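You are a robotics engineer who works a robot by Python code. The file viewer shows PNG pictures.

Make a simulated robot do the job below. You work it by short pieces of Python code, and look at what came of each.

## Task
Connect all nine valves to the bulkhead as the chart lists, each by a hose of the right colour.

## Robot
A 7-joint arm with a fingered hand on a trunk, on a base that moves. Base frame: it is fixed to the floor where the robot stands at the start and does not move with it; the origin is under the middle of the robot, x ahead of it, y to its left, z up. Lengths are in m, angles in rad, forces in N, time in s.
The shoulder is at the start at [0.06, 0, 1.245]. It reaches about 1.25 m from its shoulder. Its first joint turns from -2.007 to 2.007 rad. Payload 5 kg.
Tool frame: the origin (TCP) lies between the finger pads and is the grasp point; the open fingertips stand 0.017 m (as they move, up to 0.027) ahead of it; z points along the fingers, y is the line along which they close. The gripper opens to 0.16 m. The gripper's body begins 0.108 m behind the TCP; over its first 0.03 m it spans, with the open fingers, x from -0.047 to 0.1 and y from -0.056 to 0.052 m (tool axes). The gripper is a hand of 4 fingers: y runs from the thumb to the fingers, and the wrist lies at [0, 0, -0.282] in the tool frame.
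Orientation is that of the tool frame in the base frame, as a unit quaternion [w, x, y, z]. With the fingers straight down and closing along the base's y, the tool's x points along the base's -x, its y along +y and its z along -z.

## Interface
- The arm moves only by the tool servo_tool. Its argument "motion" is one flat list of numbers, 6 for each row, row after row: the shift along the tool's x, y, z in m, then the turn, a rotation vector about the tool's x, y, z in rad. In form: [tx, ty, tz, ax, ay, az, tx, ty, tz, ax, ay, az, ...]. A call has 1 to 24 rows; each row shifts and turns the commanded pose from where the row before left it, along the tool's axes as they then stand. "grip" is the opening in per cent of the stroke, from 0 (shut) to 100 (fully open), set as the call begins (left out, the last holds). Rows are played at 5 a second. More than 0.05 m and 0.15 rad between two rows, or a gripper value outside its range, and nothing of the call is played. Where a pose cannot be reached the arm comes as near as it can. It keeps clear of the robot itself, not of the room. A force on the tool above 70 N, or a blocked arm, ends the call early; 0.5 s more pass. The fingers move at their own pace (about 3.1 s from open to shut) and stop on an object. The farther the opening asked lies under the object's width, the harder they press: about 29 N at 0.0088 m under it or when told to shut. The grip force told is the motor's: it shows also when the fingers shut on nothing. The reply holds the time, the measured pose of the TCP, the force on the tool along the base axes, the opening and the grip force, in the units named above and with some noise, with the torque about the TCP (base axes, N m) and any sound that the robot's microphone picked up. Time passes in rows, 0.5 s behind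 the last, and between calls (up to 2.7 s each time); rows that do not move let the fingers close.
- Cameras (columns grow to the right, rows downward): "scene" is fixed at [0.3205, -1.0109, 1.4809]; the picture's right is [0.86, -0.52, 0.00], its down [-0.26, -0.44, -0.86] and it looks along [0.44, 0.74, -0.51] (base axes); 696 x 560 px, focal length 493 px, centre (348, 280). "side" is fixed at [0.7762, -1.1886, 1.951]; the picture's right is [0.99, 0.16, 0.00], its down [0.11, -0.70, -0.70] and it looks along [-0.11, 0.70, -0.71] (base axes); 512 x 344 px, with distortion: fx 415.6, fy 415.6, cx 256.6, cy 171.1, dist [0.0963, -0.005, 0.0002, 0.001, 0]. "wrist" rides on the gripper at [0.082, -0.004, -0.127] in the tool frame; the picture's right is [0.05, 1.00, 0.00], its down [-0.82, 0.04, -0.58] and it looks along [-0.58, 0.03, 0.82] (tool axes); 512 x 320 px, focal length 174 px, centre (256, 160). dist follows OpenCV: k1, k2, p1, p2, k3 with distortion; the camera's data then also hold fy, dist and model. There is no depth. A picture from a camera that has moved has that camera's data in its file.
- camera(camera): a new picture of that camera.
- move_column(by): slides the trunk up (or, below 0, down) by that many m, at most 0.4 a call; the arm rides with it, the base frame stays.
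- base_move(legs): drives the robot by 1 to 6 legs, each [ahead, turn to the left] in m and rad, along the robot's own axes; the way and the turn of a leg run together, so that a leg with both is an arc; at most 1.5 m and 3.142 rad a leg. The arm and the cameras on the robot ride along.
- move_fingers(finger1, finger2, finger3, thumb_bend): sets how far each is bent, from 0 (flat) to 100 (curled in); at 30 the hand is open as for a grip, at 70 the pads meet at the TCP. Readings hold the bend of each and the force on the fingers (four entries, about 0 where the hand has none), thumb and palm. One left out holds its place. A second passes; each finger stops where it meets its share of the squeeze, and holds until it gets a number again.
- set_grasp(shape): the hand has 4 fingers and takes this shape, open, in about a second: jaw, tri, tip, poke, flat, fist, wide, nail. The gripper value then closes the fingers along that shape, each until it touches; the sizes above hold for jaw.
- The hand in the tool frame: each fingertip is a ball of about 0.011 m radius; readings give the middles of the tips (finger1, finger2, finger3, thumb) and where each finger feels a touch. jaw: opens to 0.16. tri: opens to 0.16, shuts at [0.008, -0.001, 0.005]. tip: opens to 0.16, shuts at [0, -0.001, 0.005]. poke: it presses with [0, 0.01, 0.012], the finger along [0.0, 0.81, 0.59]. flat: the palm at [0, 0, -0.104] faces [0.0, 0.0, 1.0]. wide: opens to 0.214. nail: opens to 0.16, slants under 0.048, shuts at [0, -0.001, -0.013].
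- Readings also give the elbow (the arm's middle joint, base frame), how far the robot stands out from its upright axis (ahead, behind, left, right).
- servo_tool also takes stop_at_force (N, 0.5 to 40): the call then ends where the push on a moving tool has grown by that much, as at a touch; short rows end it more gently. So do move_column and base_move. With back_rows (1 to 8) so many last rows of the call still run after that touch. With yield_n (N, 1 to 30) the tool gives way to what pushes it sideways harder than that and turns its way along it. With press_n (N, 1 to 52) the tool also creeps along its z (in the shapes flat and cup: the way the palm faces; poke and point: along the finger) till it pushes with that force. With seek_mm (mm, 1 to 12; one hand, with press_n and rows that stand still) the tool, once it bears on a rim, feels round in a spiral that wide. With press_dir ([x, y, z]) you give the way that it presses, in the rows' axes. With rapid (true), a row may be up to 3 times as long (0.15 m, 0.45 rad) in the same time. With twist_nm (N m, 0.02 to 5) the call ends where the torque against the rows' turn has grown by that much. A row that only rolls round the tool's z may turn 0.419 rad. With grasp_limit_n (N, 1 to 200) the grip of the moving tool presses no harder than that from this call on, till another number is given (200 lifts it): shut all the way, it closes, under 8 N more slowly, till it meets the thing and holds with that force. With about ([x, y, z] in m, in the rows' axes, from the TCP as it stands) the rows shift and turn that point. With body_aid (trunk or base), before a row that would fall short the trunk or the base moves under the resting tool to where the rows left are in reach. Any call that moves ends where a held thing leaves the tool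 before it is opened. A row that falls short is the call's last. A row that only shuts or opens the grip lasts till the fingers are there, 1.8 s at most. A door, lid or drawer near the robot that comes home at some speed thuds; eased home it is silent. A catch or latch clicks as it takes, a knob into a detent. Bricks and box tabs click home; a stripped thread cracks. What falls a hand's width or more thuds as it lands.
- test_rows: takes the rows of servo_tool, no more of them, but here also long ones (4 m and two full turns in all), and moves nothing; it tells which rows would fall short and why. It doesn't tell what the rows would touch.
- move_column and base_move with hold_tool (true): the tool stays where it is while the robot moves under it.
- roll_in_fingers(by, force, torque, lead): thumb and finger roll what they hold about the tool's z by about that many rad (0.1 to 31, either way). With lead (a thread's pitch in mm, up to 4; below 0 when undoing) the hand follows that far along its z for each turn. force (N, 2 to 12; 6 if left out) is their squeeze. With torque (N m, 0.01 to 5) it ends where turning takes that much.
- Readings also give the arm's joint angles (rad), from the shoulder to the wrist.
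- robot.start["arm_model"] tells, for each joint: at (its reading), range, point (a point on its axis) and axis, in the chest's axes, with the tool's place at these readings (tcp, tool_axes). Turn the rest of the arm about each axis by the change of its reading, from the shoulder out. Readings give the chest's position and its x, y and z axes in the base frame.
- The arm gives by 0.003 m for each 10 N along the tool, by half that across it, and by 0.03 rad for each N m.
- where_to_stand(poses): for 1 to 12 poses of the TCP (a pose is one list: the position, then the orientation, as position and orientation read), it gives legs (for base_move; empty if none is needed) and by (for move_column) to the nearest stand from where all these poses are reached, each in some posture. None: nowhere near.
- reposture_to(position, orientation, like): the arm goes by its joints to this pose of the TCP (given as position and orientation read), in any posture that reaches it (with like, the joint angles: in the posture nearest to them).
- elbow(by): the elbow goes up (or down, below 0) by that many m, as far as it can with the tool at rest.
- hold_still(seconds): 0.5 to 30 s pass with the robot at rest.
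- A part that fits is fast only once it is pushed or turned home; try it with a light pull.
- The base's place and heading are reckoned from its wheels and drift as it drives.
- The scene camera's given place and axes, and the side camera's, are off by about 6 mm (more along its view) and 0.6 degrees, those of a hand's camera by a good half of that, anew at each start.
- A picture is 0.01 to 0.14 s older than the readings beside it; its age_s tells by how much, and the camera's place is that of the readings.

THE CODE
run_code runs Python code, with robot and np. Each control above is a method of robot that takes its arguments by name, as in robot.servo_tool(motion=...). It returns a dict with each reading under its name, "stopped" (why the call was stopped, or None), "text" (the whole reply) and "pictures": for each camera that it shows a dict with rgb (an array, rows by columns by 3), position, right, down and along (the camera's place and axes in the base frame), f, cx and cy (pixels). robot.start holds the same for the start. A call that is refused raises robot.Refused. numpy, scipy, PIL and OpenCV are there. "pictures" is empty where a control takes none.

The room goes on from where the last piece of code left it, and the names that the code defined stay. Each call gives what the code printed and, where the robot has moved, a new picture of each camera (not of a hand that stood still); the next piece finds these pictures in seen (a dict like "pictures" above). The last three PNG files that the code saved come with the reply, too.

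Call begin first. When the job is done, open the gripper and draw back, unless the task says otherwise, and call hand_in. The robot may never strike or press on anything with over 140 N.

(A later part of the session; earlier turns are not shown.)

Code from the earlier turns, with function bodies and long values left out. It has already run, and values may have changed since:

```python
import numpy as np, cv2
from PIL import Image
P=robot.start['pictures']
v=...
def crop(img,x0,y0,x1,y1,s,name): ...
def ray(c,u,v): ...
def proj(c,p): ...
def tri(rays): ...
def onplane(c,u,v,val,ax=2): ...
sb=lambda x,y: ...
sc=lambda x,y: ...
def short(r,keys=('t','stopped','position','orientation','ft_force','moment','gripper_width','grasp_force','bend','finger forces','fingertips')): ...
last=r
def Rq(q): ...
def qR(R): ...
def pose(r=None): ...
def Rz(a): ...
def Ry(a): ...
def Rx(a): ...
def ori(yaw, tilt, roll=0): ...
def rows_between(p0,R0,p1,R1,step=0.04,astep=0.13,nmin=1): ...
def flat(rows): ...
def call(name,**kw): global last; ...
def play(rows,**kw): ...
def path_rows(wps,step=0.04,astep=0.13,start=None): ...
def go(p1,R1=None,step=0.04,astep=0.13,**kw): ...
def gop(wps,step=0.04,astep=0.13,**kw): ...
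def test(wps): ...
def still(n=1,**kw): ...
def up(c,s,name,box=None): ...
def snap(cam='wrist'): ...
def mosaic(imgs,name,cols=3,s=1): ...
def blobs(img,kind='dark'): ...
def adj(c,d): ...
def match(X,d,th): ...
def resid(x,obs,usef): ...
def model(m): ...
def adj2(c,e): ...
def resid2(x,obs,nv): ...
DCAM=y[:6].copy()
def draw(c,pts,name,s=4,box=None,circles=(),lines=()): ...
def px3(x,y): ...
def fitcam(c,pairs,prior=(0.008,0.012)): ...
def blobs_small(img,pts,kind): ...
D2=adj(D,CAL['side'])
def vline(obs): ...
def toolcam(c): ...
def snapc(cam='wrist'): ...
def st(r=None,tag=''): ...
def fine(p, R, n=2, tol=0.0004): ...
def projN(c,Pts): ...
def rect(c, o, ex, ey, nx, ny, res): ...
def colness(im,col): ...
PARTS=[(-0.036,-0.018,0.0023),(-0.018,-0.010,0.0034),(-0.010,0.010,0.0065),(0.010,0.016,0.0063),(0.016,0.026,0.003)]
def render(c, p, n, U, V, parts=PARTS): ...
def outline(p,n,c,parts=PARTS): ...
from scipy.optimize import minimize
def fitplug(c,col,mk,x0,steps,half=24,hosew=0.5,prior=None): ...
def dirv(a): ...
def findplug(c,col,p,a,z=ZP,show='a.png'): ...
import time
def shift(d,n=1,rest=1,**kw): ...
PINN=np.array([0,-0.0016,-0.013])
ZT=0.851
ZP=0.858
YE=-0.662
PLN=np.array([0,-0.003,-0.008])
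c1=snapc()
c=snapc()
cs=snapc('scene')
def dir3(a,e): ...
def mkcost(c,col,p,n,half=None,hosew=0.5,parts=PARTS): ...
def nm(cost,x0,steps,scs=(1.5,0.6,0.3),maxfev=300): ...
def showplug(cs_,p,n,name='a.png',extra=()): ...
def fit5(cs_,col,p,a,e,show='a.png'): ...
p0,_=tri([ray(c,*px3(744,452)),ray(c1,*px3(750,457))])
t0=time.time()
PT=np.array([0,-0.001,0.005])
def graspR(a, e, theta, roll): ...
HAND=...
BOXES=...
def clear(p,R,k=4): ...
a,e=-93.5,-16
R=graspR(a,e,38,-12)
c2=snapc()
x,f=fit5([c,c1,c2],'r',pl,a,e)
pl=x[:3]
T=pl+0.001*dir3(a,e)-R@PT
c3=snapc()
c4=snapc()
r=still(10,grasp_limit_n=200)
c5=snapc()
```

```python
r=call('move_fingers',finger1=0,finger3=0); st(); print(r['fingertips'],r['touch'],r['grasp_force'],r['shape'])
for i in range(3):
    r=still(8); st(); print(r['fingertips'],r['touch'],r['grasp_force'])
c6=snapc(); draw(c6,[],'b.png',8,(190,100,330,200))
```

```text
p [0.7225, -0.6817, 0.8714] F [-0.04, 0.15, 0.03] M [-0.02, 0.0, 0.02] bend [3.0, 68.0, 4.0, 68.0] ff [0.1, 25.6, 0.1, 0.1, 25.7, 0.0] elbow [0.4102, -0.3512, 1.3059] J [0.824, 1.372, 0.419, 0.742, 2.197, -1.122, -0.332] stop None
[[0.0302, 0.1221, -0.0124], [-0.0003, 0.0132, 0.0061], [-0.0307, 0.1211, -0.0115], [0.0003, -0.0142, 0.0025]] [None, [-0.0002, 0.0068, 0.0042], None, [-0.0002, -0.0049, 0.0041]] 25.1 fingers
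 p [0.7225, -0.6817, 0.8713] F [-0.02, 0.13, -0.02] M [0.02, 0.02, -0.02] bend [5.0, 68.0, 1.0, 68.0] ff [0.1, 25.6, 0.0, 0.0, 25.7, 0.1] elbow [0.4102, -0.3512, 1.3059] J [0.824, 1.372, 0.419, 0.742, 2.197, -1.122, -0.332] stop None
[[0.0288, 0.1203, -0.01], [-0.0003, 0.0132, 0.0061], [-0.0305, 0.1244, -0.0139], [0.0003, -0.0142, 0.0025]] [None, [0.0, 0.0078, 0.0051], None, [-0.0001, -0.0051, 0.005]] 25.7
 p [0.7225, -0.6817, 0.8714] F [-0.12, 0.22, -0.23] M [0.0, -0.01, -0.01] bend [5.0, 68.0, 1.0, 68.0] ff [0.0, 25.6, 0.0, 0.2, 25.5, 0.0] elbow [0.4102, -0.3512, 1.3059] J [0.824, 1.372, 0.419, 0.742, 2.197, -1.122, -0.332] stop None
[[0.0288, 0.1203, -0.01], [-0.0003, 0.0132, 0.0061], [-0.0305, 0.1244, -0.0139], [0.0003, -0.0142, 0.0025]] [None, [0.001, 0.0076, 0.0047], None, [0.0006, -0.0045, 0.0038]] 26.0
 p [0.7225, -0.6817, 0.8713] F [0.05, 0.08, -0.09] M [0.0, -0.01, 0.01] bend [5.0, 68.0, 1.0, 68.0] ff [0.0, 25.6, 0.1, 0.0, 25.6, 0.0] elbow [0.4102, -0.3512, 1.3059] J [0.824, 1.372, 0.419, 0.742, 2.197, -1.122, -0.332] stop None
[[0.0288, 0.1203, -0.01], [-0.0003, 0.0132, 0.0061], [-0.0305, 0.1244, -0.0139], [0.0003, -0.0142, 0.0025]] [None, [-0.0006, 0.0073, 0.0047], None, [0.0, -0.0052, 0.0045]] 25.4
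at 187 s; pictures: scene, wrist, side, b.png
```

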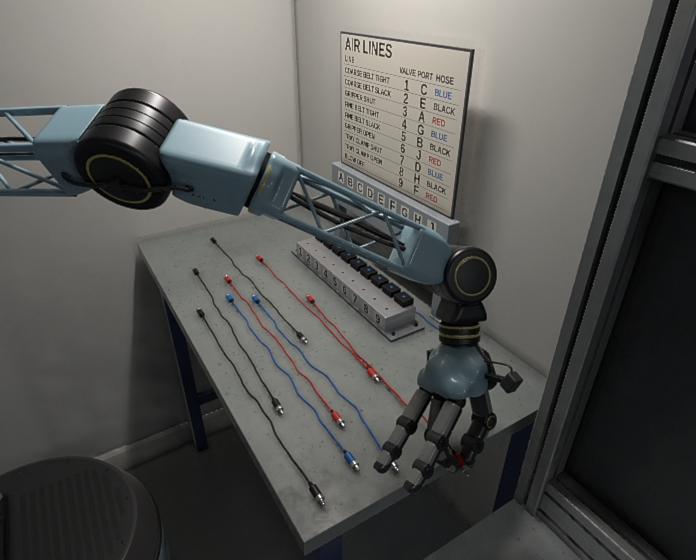

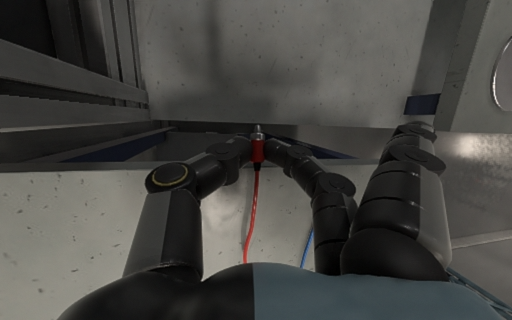

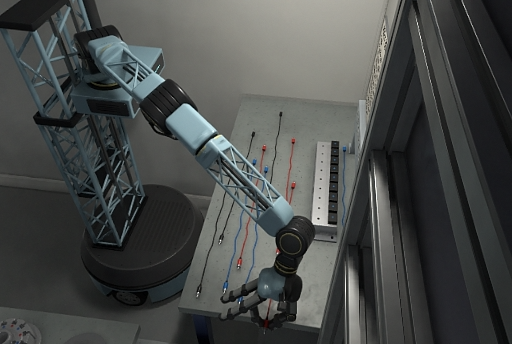

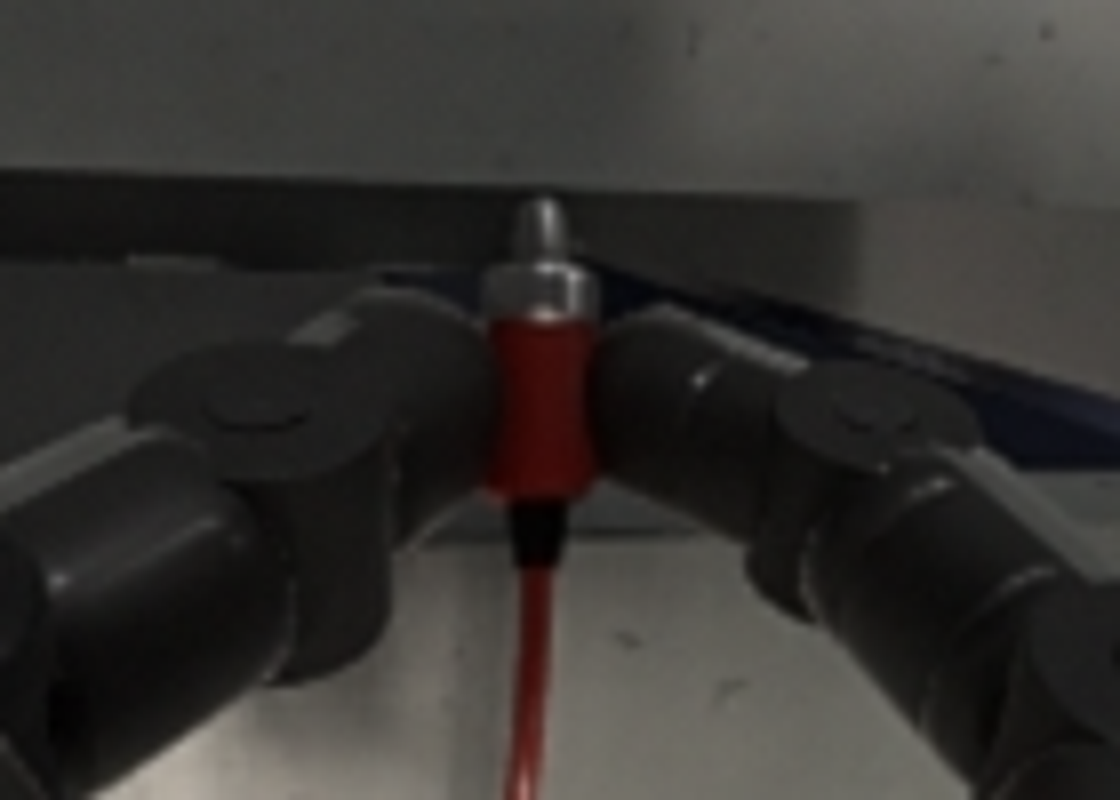

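```python
p0,R0=pose(); pl_now=p0+R0@PT
r=shift(np.array([0.735,YE-0.029,0.846])-pl_now+[0,0,0.012],n=3,rest=0)
r=shift([0,0,-0.012],n=3,stop_at_force=2); st()
r=call('move_fingers',finger2=62,thumb_bend=62); still(2); st(); print(last['fingertips'])
c1=snapc()
r=shift([0,0.0,0.05],n=4)
r=call('set_grasp',shape='nail')
r=go((0.70,-0.66,0.93),ori(-90,40,-8),grip=15); still(2)
c=snapc(); cs=snapc('scene')
x,f=fit5([c,c1,cs],'r',[0.735,YE-0.029,0.842],-93,-25); print(x)
pl=x[:3];a,e=x[3:]
for th,ro in ((55,-8),(55,-12),(55,-16),(60,-12),(65,-14)):
    R=graspR(a,e,th,ro); T=pl-0.004*dir3(a,e)-R@PT; print(th,ro,clear(T,R))
```

```text
p [0.7358, -0.6898, 0.8515] F [0.3, 0.6, 0.7] M [0.0, 0.01, 0.03] bend [5.0, 68.0, 1.0, 68.0] ff [0.0, 25.6, 0.1, 0.0, 25.6, 0.1] elbow [0.4232, -0.343, 1.2644] J [0.794, 1.461, 0.431, 0.588, 2.201, -1.159, -0.386] stop None
 p [0.7358, -0.6897, 0.8517] F [0.48, -0.11, 0.31] M [0.0, 0.01, -0.01] bend [0.0, 62.0, 1.0, 61.0] ff [0.0, 0.0, 0.0, 0.0, 0.0, 0.1] elbow [0.4214, -0.3453, 1.2627] J [0.794, 1.461, 0.429, 0.588, 2.201, -1.159, -0.386] stop None
[[0.0301, 0.1263, -0.0153], [-0.0002, 0.0271, 0.0058], [-0.0302, 0.1252, -0.0153], [-0.0003, -0.0291, 0.0043]]
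[  0.7429  -0.6911   0.8133 -93.1229 -56.3473]
55 -8 [(-0.0058, 'f3', 'table'), (0.0043, 'f3d', 'table'), (0.0112, 'thd', 'table'), (0.0114, 'thp', 'table')]
55 -12 [(0.0016, 'f3', 'table'), (0.004, 'wr', 'post'), (0.007, 'thp', 'table'), (0.009, 'thd', 'table')]
55 -16 [(-0.0072, 'wr', 'post'), (0.0025, 'thp', 'table'), (0.0067, 'thd', 'table'), (0.0084, 'thm', 'table')]
60 -12 [(-0.0001, 'f3', 'table'), (0.0032, 'thp', 'table'), (0.0066, 'f3d', 'table'), (0.0069, 'thd', 'table')]
65 -14 [(-0.0025, 'thp', 'table'), (0.0022, 'f3', 'table'), (0.0037, 'thd', 'table'), (0.0058, 'f3d', 'table')]
at 199 s; pictures: scene, wrist, side, a.png
```

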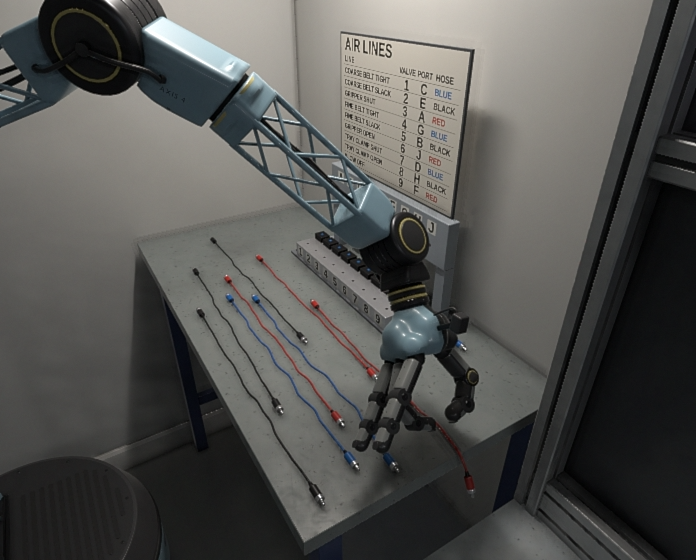

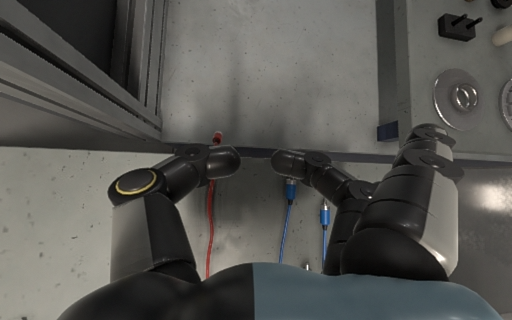

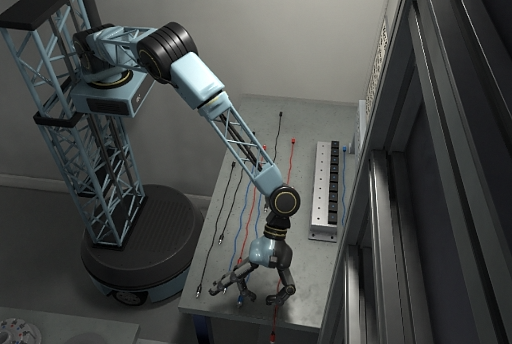

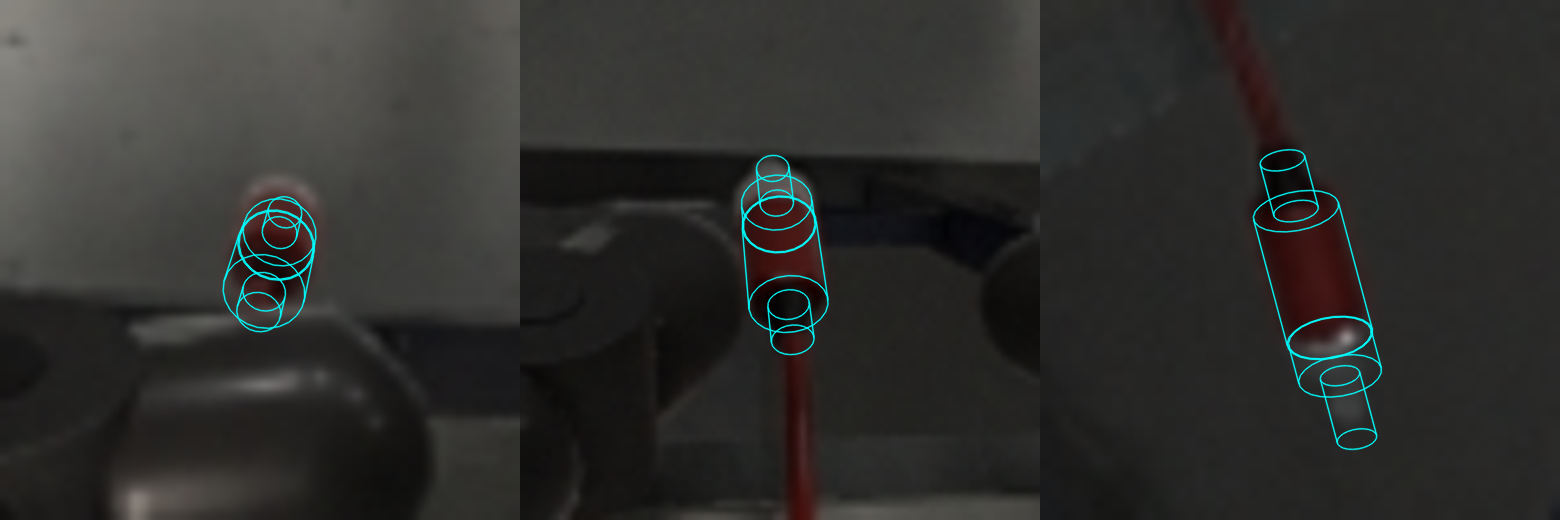

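```python
def redc(c,box):
    x0,y0,x1,y1=box; w=colness(c['rgb'][y0:y1,x0:x1],'r'); w=np.clip(w-0.4,0,None); yy,xx=np.mgrid[y0:y1,x0:x1]
    return np.array([(w*xx).sum(),(w*yy).sum()])/w.sum()
bx=(460,472,482,505)
print(redc(cs,bx),redc(seen['scene'],bx))
still(1); cs2=snapc('scene'); print(redc(cs2,bx),last['t'])
c=snapc()
x,f=fit5([c,cs2],'r',pl,a,e); print(x)
```

```text
[469.3535 481.9143] [468.8187 482.1723]
[467.4693 483.2193] 202.4
[  0.7394  -0.6896   0.815  -80.5238 -63.8785]
at 203 s; pictures: scene, wrist, side, a.png
```

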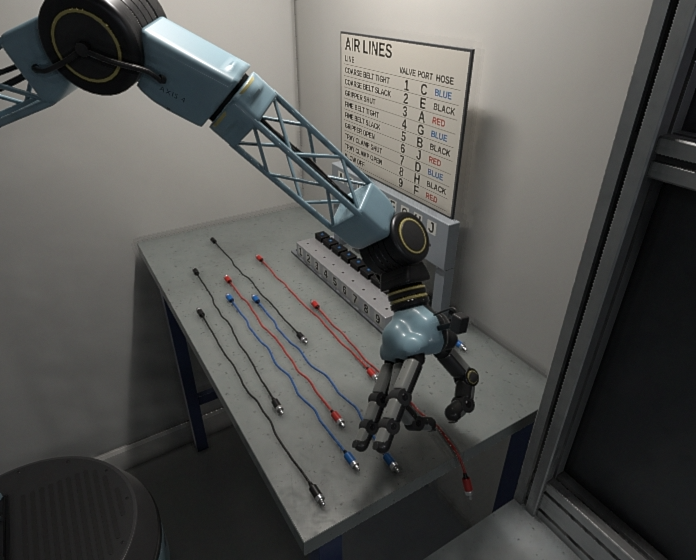

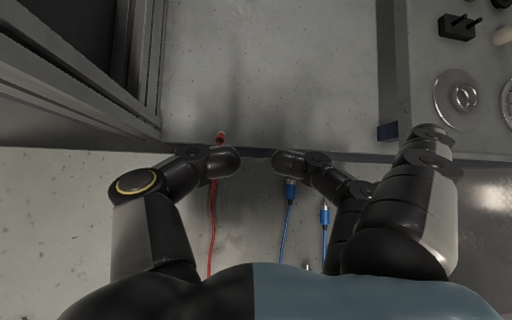

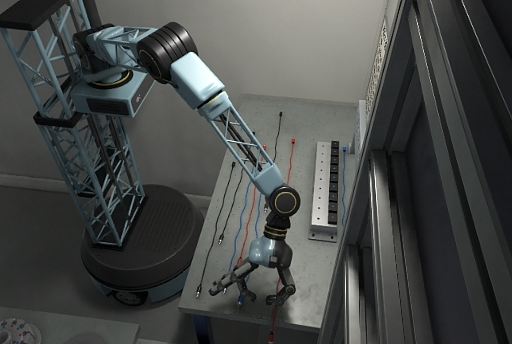

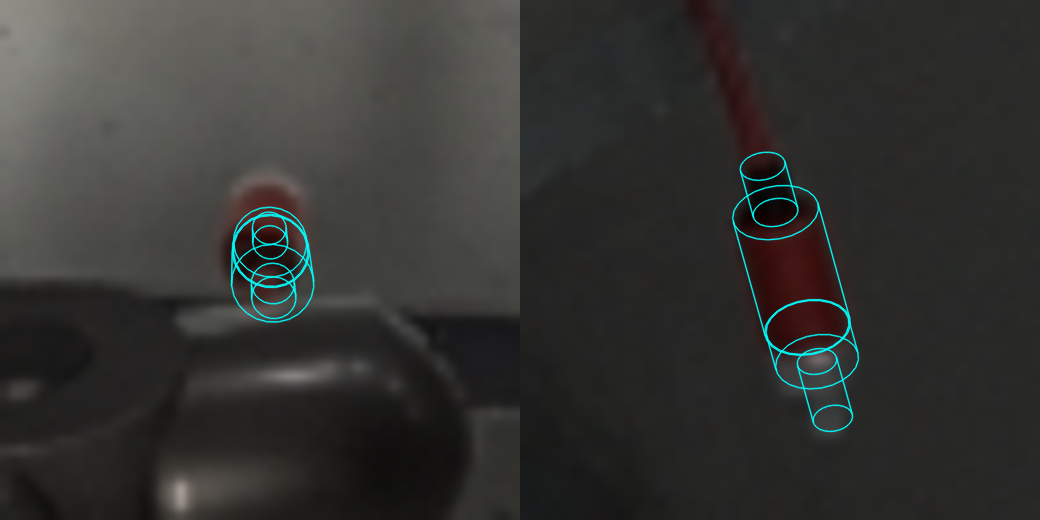

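```python
im,Pts=rect(c,[0.73,-0.585,ZT+0.004],[1,0,0],[0,-1,0],160,8,0.0005); w=np.clip(colness(im,'r')-0.3,0,None); hx=(w*Pts[...,0]).sum()/w.sum(); print(hx)
R=ori(-90,0,-5); CT=np.array([0,-0.0235,-0.0015])
T=np.array([hx,-0.585,ZT+0.0045])-R@CT
r=gop([(T+[0,0,0.02],R),(T+[0,0,0.005],R)],step=0.03); st()
r=still(8,press_n=3); st(); print(r['touch'])
p0,R0=pose(); v=R0.T@np.array([0,0.01,0]); r=play([list(v)+[0,0,0]]*9,press_n=3,press_dir=list(R0.T@np.array([0,0,-1.]))); st(); print(r['touch'])
c=snapc(); up(c,3,'a.png')
```

```text
0.7402392581597825
 p [0.7163, -0.5854, 0.8598] F [-0.2, -0.2, -0.7] M [-0.01, -0.04, -0.02] bend [1.0, 70.0, 3.0, 54.0] ff [0.0, 0.0, 0.0, 0.1, 0.1, 0.0] elbow [0.3639, -0.3877, 1.3288] J [0.951, 1.34, 0.613, 0.885, 2.417, -1.162, -0.403] stop None
 p [0.7151, -0.5844, 0.8516] F [0.1, -0.09, 0.22] M [0.01, -0.05, 0.02] bend [1.0, 70.0, 3.0, 54.0] ff [0.1, 0.0, 0.0, 0.0, 0.0, 0.0] elbow [0.3713, -0.3879, 1.3239] J [0.949, 1.353, 0.613, 0.88, 2.412, -1.155, -0.403] stop None
Traceback (most recent call last):
  File "code35", line 6, in <module>
    r=still(8,press_n=3); st(); print(r['touch'])
                                      ~^^^^^^^^^
KeyError: 'touch'
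at 211 s; pictures: scene, wrist, side
```

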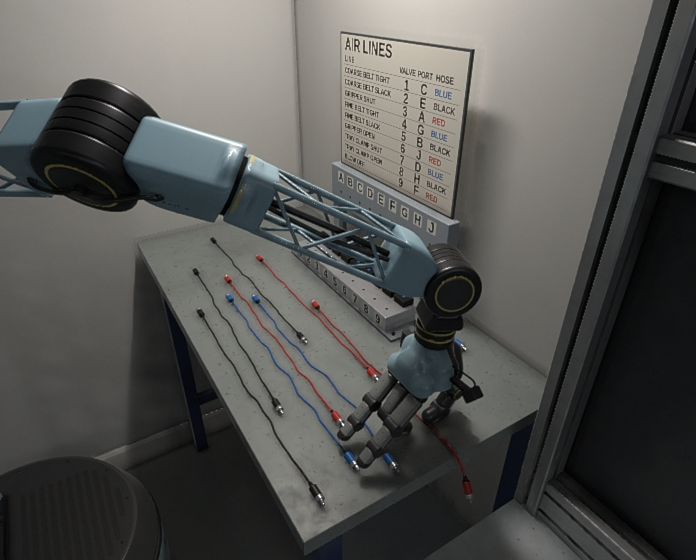

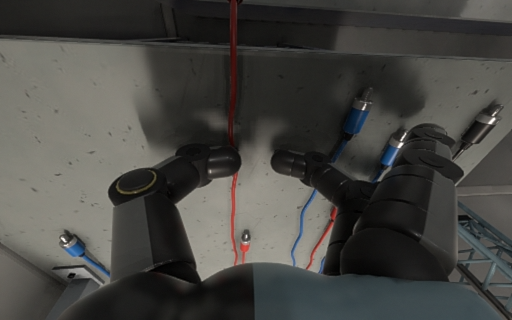

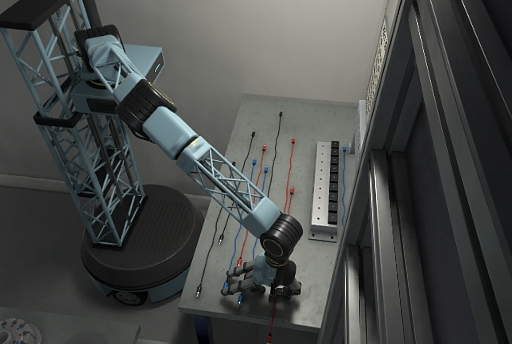

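```python
r=still(6,press_n=3); st(); print(r.get('touch'))
p0,R0=pose(); v=R0.T@np.array([0,0.01,0]); r=play([list(v)+[0,0,0]]*9,press_n=3,press_dir=[float(a) for a in R0.T@np.array([0,0,-1.])]); st(); print(r.get('touch'))
c=snapc(); up(c,3,'a.png')
```

```text
p [0.7165, -0.5852, 0.8527] F [0.13, 0.46, 3.08] M [0.03, -0.09, 0.01] bend [1.0, 70.0, 3.0, 55.0] ff [0.0, 0.0, 0.1, 0.0, 0.0, 0.0] elbow [0.3704, -0.39, 1.3231] J [0.951, 1.351, 0.613, 0.881, 2.412, -1.154, -0.403] stop None
None
 p [0.714, -0.4963, 0.8532] F [-0.5, -0.2, 3.2] M [-0.01, -0.08, -0.04] bend [1.0, 70.0, 3.0, 55.0] ff [0.1, 0.0, 0.0, 0.0, 0.1, 0.0] elbow [0.3644, -0.3769, 1.3815] J [0.942, 1.243, 0.613, 1.168, 2.384, -1.03, -0.216] stop None
None
at 218 s; pictures: scene, wrist, side, a.png
```

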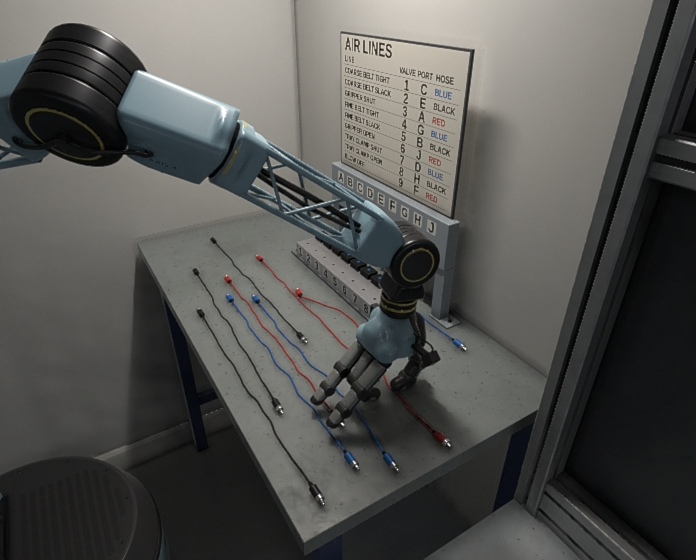

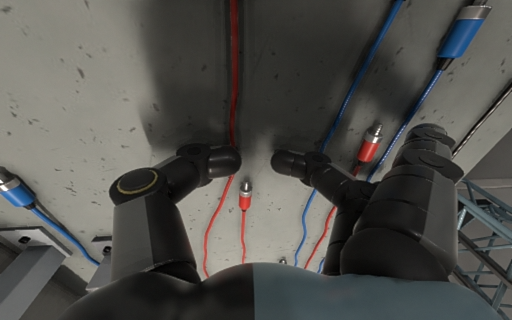

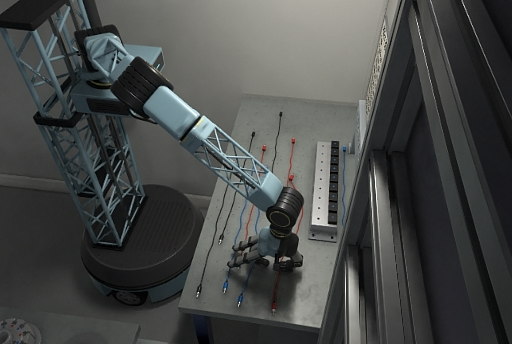

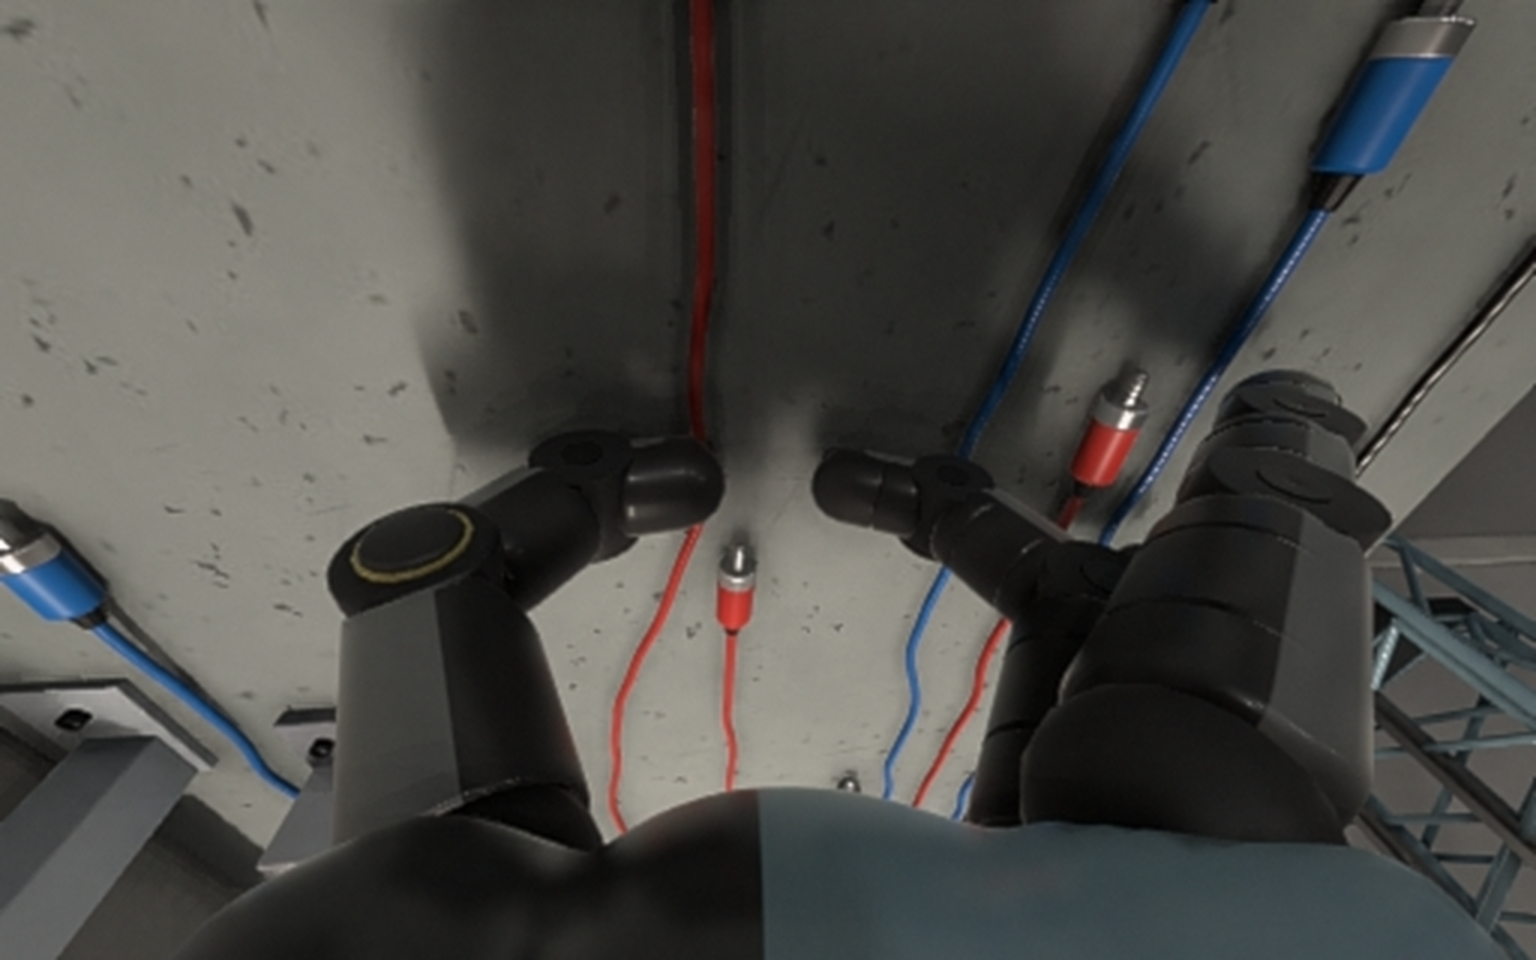

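```python
def st(r=None,tag=''):
    r=r or last
    print(tag,'p',r['position'],'F',r.get('mean force',r['ft_force']),'w',r['gripper_width'],'bend',r['bend'],'ff',r['finger forces'][:5],'elb',r['elbow'],'J',np.round(r['joint angles'],2),r['stopped'] or '')
    for l in r['text'].split('\n'):
        if any(k in l.lower() for k in ('sound','click','thud','short','seek','sank','snap','felt','left the')): print('   >>',l)
r=shift([0,0,0.06],n=4)
def hover_nail(col,p,a,h=0.895,roll=-2,show='a.png'):
    R=ori(a,0,roll); T=np.array([p[0],p[1],h+0.013])-R@PINN
    go(T,R,step=0.03); still(2); c=snapc()
    pp,aa,f=findplug(c,col,p,a,z=ZP,show=show); print('plug',pp,aa,f); return pp,aa
def nail_grab(col,pp,aa,roll=-2,s=-0.001,lift=0.03,show='b.png'):
    R=ori(aa,0,roll); T=np.array([pp[0],pp[1],ZT+0.0125])+s*dirv(aa)-R@PINN
    go(T+[0,0,0.016],R,step=0.02); still(1); c=snapc()
    p2,a2,f=findplug(c,col,pp,aa,z=ZP,show=None)
    if np.linalg.norm(p2-pp)<0.004: T=T+(p2-pp)
    print('refit',p2,a2)
    go(T+[0,0,0.005],R,step=0.01); fine(T+[0,0,0.004],R,n=1,tol=0.001)
    for i in range(4):
        still(5,press_n=3)
        if last['ft_force'][2]>2: break
    st(tag='down')
    still(4,grip=0,grasp_limit_n=5,press_n=3); st(tag='shut')
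    shift([0,0,lift],n=int(np.ceil(lift/0.008)),rest=1); 
    still(3,grasp_limit_n=8); st(tag='up')
    c=snapc()
    if show: draw(c,[],show,5,(170,90,350,210))
    return c
pp,aa=hover_nail('b',[0.5864,-0.5817],-90)
```

```text
plug [ 0.5871 -0.5839  0.858 ] -89.52496033116073 -122.20159230300177
at 222 s; pictures: scene, wrist, side, a.png
```

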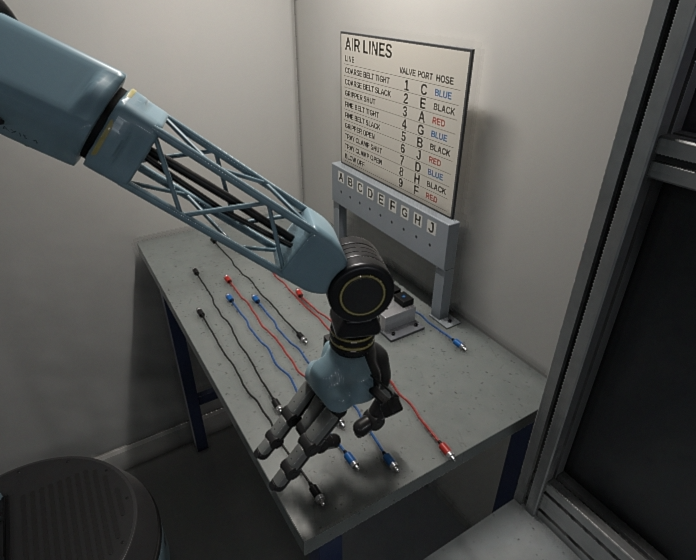

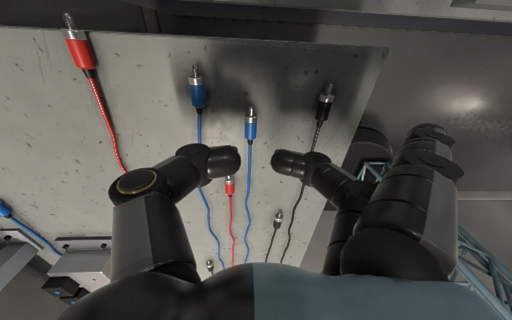

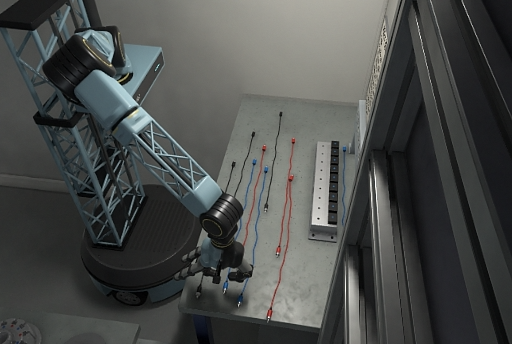

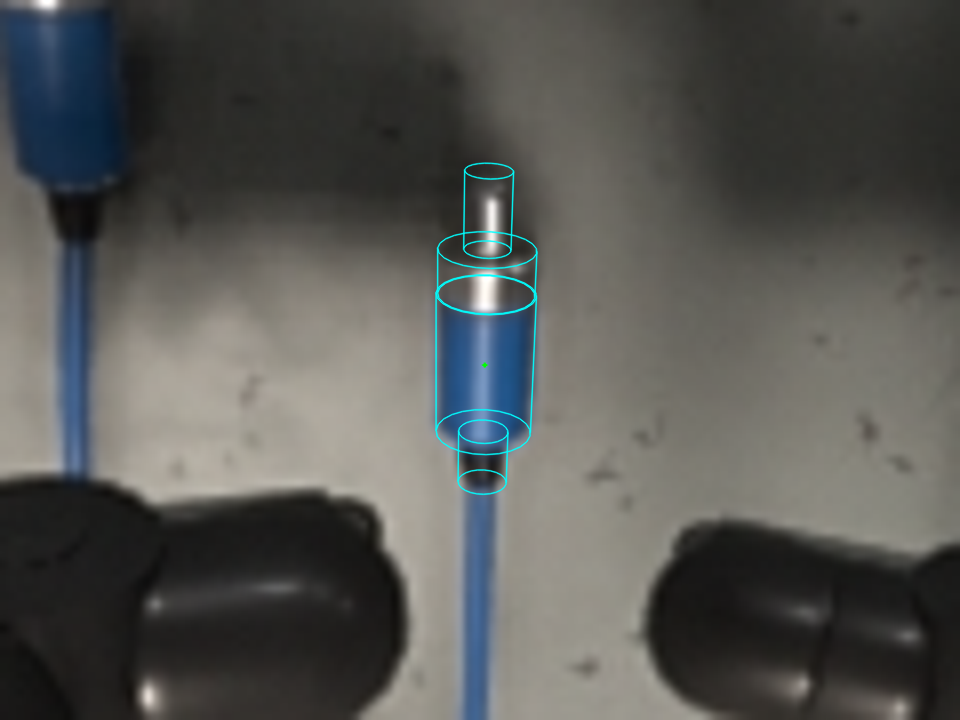

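```python
c=nail_grab('b',pp,aa,show=None)
def inhand_nail(c,col):
    t=toolcam(c); k=mkcost(t,col,PLN,np.array([1.,0,0]))
    x,f=nm(lambda x:k(np.array([x[0],x[1],-0.008]),dirv(x[2])),[0,-0.003,0],[.002,.002,4],scs=(1.5,0.5)); return x
xin=inhand_nail(c,'b'); print('in hand',xin)
def place_edge(pt,a,roll=-5,tilt=0,xin=None):
    R=ori(a,tilt,roll); q=np.array([xin[0],xin[1],-0.008]) if xin is not None else PLN
    A=np.array([pt[0],pt[1],ZP+0.025])-R@q; B=np.array([pt[0],pt[1],pt[2]])-R@q
    go(A,R,step=0.015); fine(A,R,n=1,tol=0.001)
    go(B,R,step=0.005,stop_at_force=2); still(1); print('place err',pose()[0]-B); st()
    still(2,grasp_limit_n=3); still(4,grip=15); st(tag='open')
    return snapc()
assert last['finger forces'][1]>3
c1=place_edge((0.575,YE-0.0225,0.852),-90,roll=-5,tilt=-5,xin=xin)
r=shift([0,0,0.05],n=4); r=call('set_grasp',shape='tip')
r=go((0.575,YE-0.005,0.89),ori(-90,32,-5),grip=17); still(3)
c=snapc(); cs=snapc('scene')
x,f=fit5([c,c1,cs],'b',[0.575,YE-0.0225,0.845],-90,-22); print(x)
pl=x[:3];a,e=x[3:]
for th,ro in ((45,0),(50,0),(55,0),(55,-4),(55,-8),(60,-4)):
    R=graspR(a,e,th,ro); T=pl-0.004*dir3(a,e)-R@PT; print(th,ro,clear(T,R))
```

```text
refit [ 0.5864 -0.5841  0.858 ] -89.50631173724926
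down p [0.585, -0.5836, 0.8485] F [0.54, 0.02, 2.6] w 0.0238 bend [1.0, 70.0, 3.0, 55.0] ff [0.0, 0.0, 0.0, 0.0, 2.8] elb [0.2567, -0.4331, 1.4099] J [ 1.19  1.18  0.62  1.37  2.34 -0.88 -0.34] 
shut p [0.5827, -0.5842, 0.8498] F [-0.45, 0.17, 3.69] w 0.0068 bend [11.0, 74.0, 11.0, 58.0] ff [2.0, 3.8, 2.4, 0.0, 5.4] elb [0.2622, -0.4291, 1.4125] J [ 1.18  1.18  0.61  1.36  2.34 -0.89 -0.33] 
up p [0.5855, -0.5819, 0.8768] F [0.04, 0.31, -0.4] w 0.0056 bend [17.0, 74.0, 17.0, 58.0] ff [0.0, 6.5, 0.0, 0.1, 6.4] elb [0.2511, -0.4294, 1.4277] J [ 1.2   1.14  0.63  1.38  2.35 -0.91 -0.34] 
in hand [ 0.0019 -0.0007  1.0775]
STOPPED stopped in row 7: the force on the tool changed by as much as was asked; the commanded pose now lies on the row's line, as far along as the tool got
place err [ 0.0013 -0.0006  0.0038]
 p [0.5749, -0.6825, 0.8481] F [0.18, -0.32, 1.08] w 0.0056 bend [17.0, 74.0, 21.0, 58.0] ff [0.0, 6.3, 0.9, 0.0, 6.6] elb [0.2691, -0.4492, 1.3249] J [ 1.19  1.36  0.67  0.92  2.4  -1.2  -0.59] 
open p [0.575, -0.6826, 0.8478] F [0.04, -0.08, -0.06] w 0.0232 bend [3.0, 69.0, 1.0, 54.0] ff [0.1, 0.0, 0.0, 0.1, 0.1] elb [0.2701, -0.4489, 1.3211] J [ 1.19  1.36  0.67  0.93  2.4  -1.19 -0.59] 
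[  0.5765  -0.6842   0.8405 -90.8855 -24.9829]
45 0 [(0.0019, 'f3', 'table'), (0.0021, 'thm', 'table'), (0.0023, 'f2d', 'table'), (0.0036, 'f2m', 'table')]
50 0 [(0.0006, 'f2d', 'table'), (0.0011, 'thm', 'table'), (0.0018, 'thd', 'table'), (0.0019, 'f3', 'table')]
55 0 [(-0.001, 'f2d', 'table'), (-0.0003, 'f3d', 'table'), (-0.0001, 'thd', 'table'), (0.0001, 'thm', 'table')]
55 -4 [(-0.0026, 'thd', 'table'), (-0.0009, 'thm', 'table'), (0.0018, 'f2d', 'table'), (0.0027, 'f3', 'table')]
55 -8 [(-0.0053, 'thd', 'table'), (-0.0019, 'thm', 'table'), (0.0039, 'th', 'table'), (0.0046, 'f2d', 'table')]
60 -4 [(-0.0045, 'thd', 'table'), (-0.0018, 'thm', 'table'), (0.0001, 'f2d', 'table'), (0.0024, 'f2m', 'table')]
at 244 s; pictures: scene, wrist, side, a.png
```

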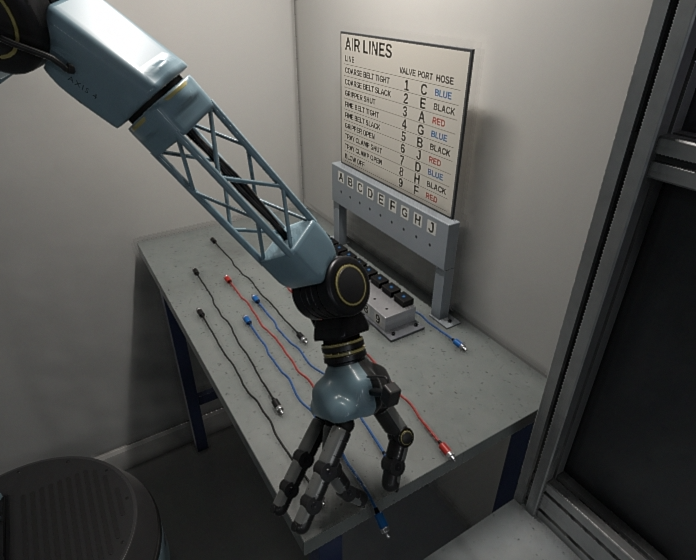

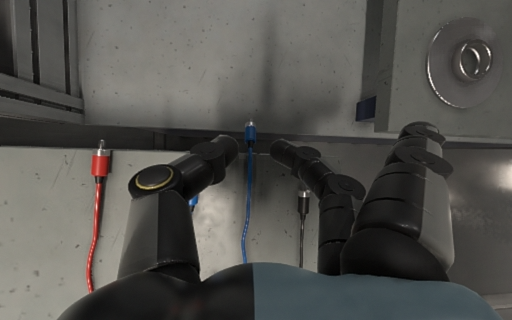

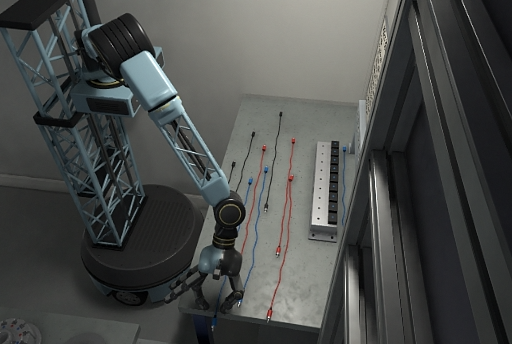

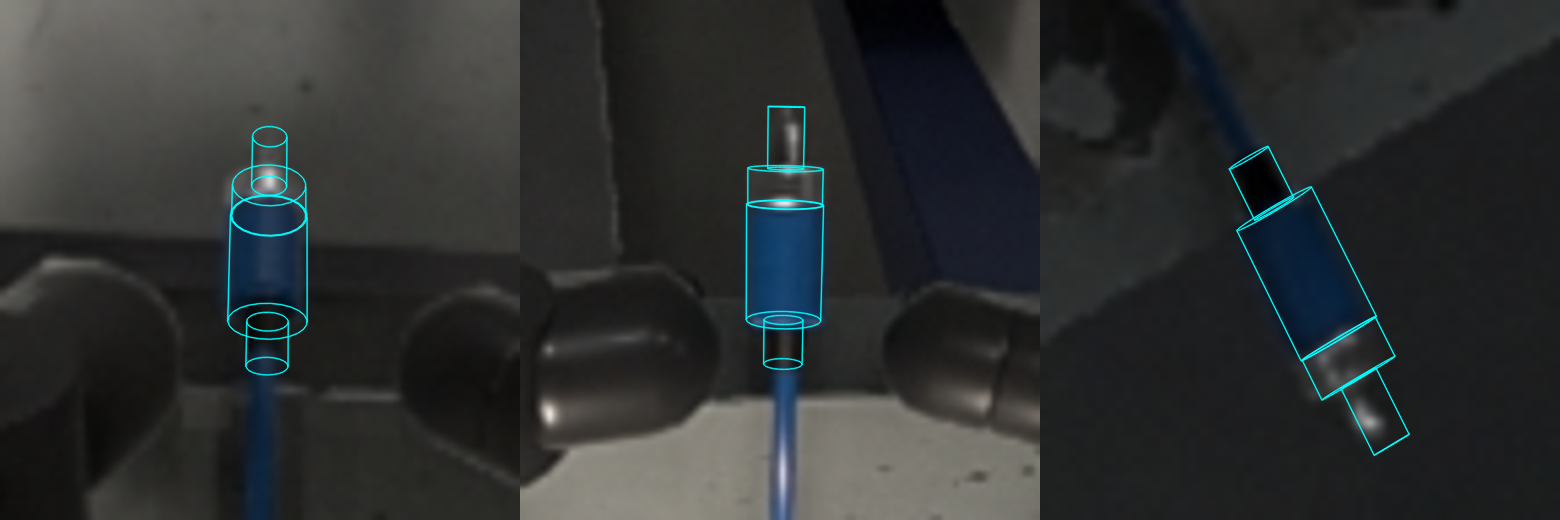

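```python
ca=snapc(); csa=snapc('scene')
r=go((0.575,YE-0.035,0.88),ori(-90,15,-3),step=0.02); still(2)
cb=snapc(); csb=snapc('scene')
print(fit5([ca,csa],'b',pl,a,e,show=None))
x,f=fit5([ca,cb,csb],'b',pl,a,e); print(x)
pl=x[:3];a,e=x[3:]
im,Pts=rect(cb,[0.575,YE,ZT],[1,0,0],[0,-1,0],500,200,0.0002); g=im.mean(2)[:,:60].mean(1); print('edge y',Pts[np.argmin(np.gradient(g)),0,1])
for th,ro in ((45,0),(50,0),(55,0),(55,-4),(55,-8),(60,-4)):
    R=graspR(a,e,th,ro); T=pl-0.004*dir3(a,e)-R@PT; print(th,ro,clear(T,R))
```

```text
(array([  0.5769,  -0.6842,   0.8399, -91.2433, -23.0204]), np.float64(-310.7162900137622))
[  0.5765  -0.6846   0.8416 -91.0549 -23.844 ]
edge y -0.6627000000000001
45 0 [(0.0017, 'f3', 'table'), (0.0026, 'thm', 'table'), (0.0029, 'f2d', 'table'), (0.0038, 'f2m', 'table')]
50 0 [(0.0012, 'f2d', 'table'), (0.0016, 'thm', 'table'), (0.0017, 'f3', 'table'), (0.0025, 'thd', 'table')]
55 0 [(-0.0005, 'f2d', 'table'), (-0.0002, 'f3d', 'table'), (0.0006, 'thm', 'table'), (0.0007, 'thd', 'table')]
55 -4 [(-0.0019, 'thd', 'table'), (-0.0006, 'thm', 'table'), (0.0024, 'f2d', 'table'), (0.0025, 'f3', 'table')]
55 -8 [(-0.0046, 'thd', 'table'), (-0.0015, 'thm', 'table'), (0.0044, 'th', 'table'), (0.0049, 'f2m', 'table')]
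60 -4 [(-0.0038, 'thd', 'table'), (-0.0014, 'thm', 'table'), (0.0007, 'f2d', 'table'), (0.0025, 'f3d', 'table')]
at 246 s; pictures: scene, wrist, side, a.png
```

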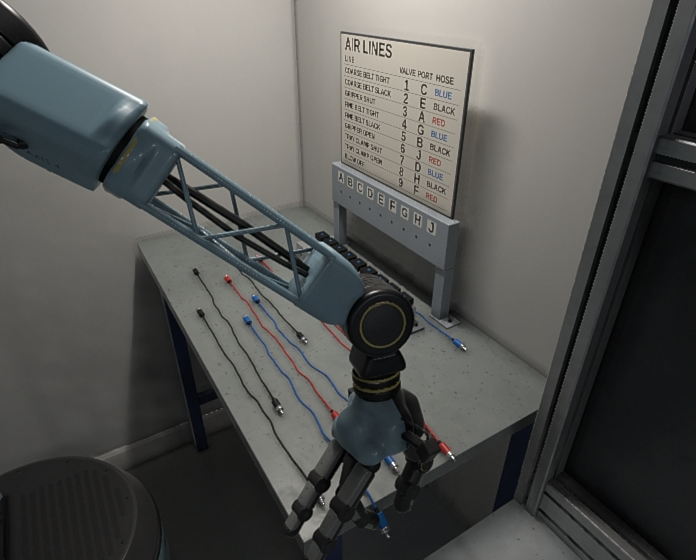

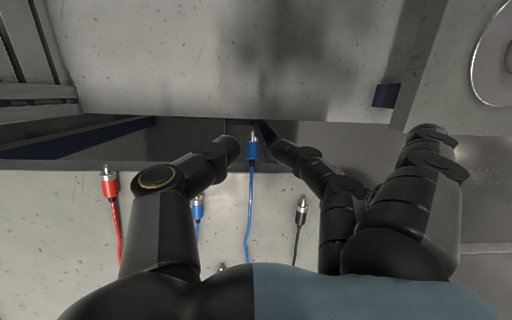

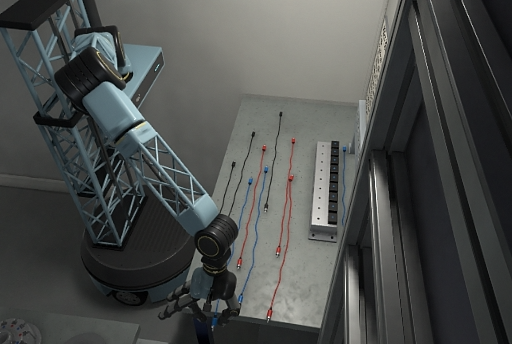

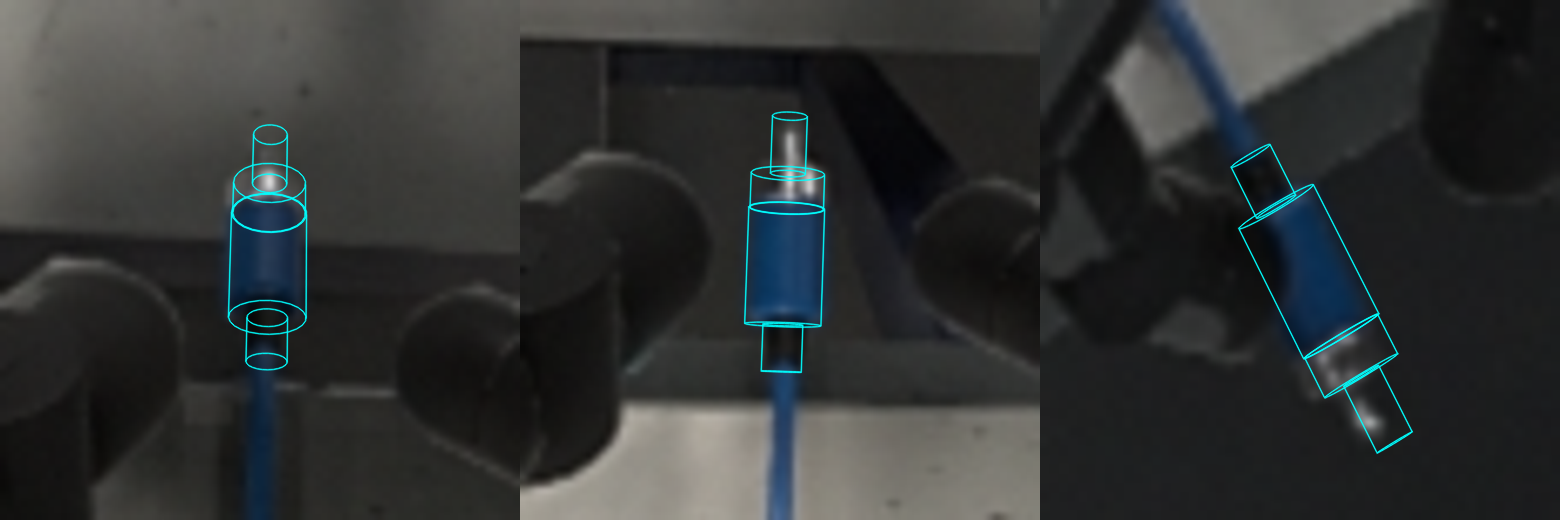

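```python
def ntool(th): return np.array([np.cos(np.radians(th)),0,np.sin(np.radians(th))])
def fit_inview(c,col,q,th,free=(0,1)):
    # plug centre in the tool frame: slide along its axis and along tool y (depth and pivot as given)
    t=toolcam(c); n=ntool(th); k=mkcost(t,col,q,n)
    mk=lambda x:(q+x[0]*n+np.array([0,x[1],0]),(n+np.array([0,np.tan(np.radians(x[2])),0]))*np.cos(np.radians(x[2])))
    x,f=nm(lambda x:k(*mk(x)),[0,0,0],[.002,.002,4],scs=(1.5,0.5)); return mk(x)+(x,t)
def tip_grab(col,pl,a,e,th=45,roll=-1,s=-0.003,show='b.png',close=True):
    R=graspR(a,e,th,roll); T=pl+s*dir3(a,e)-R@PT; print('clear',clear(T,R,3))
    out=dir3(a,0)
    A=T-R[:,2]*0.02+out*0.002
    go(A,R,step=0.02); fine(A,R,n=1,tol=0.001)
    go(T+out*0.001,R,step=0.005,stop_at_force=3); still(1)
    q0=PT-s*ntool(th)
    for i in range(3):
        c=snapc(); p0,R0=pose(); q=R0.T@(pl-p0)
        nn=np.cross(ntool(th),[0,1,0]); depth=(q-q0)@nn
        q,n,x,t=fit_inview(c,col,q,th); d=q-q0
        print('offset axial %.4f lateral %.4f depth %.4f yaw %.1f'%(d@ntool(th),d[1],depth,x[2]),last['ft_force'])
        if np.abs(d).max()<0.0011 or i==2: break
        shift(R0@d*0.8,stop_at_force=3)
    if not close: showplug([t],q,n,show); return
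    still(4,grip=0,grasp_limit_n=12); st(tag='shut'); print(last.get('touch'),last['fingertips'])
    shift(out*0.006+[0,0,0.025],n=4,rest=0)
    still(5,grasp_limit_n=200); call('move_fingers',finger1=0,finger3=0); still(2); st(tag='firm'); print(last.get('touch'),last['fingertips'])
    c=snapc(); q,n,x,t2=fit_inview(c,col,q0,th); print('in hand',q,n,x)
    showplug([t,t2],q,n,show)
    return q,n
q,n=tip_grab('b',pl,a,e)
```

```text
clear [(0.002, 'f3', 'table'), (0.0031, 'thm', 'table'), (0.0039, 'f2d', 'table')]
offset axial -0.0030 lateral -0.0004 depth -0.0007 yaw 0.1 [0.3, 0.1, 0.3]
offset axial 0.0011 lateral 0.0002 depth 0.0010 yaw 0.6 [-0.3, -0.1, 0.8]
offset axial 0.0003 lateral 0.0001 depth 0.0003 yaw 0.5 [-0.2, 0.2, 0.5]
shut p [0.575, -0.6811, 0.8475] F [-0.84, 0.1, 0.48] w 0.0093 bend [17.0, 68.0, 6.0, 68.0] ff [0.1, 10.8, 4.0, 0.1, 10.7] elb [0.2897, -0.4093, 1.4265] J [ 1.1   1.13  0.42  1.4   2.01 -0.67 -0.03] 
[None, [0.0006, 0.0073, 0.0047], [-0.0315, 0.1087, -0.0124], [0.0005, -0.0063, 0.0042]] [[0.03, 0.1056, -0.0013], [-0.0002, 0.0151, 0.0067], [-0.0293, 0.1197, -0.0107], [-0.0003, -0.0163, 0.004]]
firm p [0.5761, -0.6849, 0.8722] F [0.08, 0.15, -0.35] w 0.1249 bend [3.0, 68.0, 1.0, 68.0] ff [0.0, 25.7, 0.0, 0.0, 26.3] elb [0.2821, -0.4062, 1.4394] J [ 1.11  1.1   0.44  1.4   2.03 -0.69 -0.06] 
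[None, [0.0011, 0.0084, 0.0044], None, [0.0001, -0.0049, 0.0045]] [[0.0303, 0.1212, -0.0123], [0.0003, 0.0152, 0.0048], [-0.0295, 0.1237, -0.0143], [0.0001, -0.0154, 0.0031]]
in hand [0.002  0.0006 0.007 ] [ 0.7067 -0.0337  0.7067] [-0.0002  0.0016 -1.931 ]
at 257 s; pictures: scene, wrist, side, b.png
```

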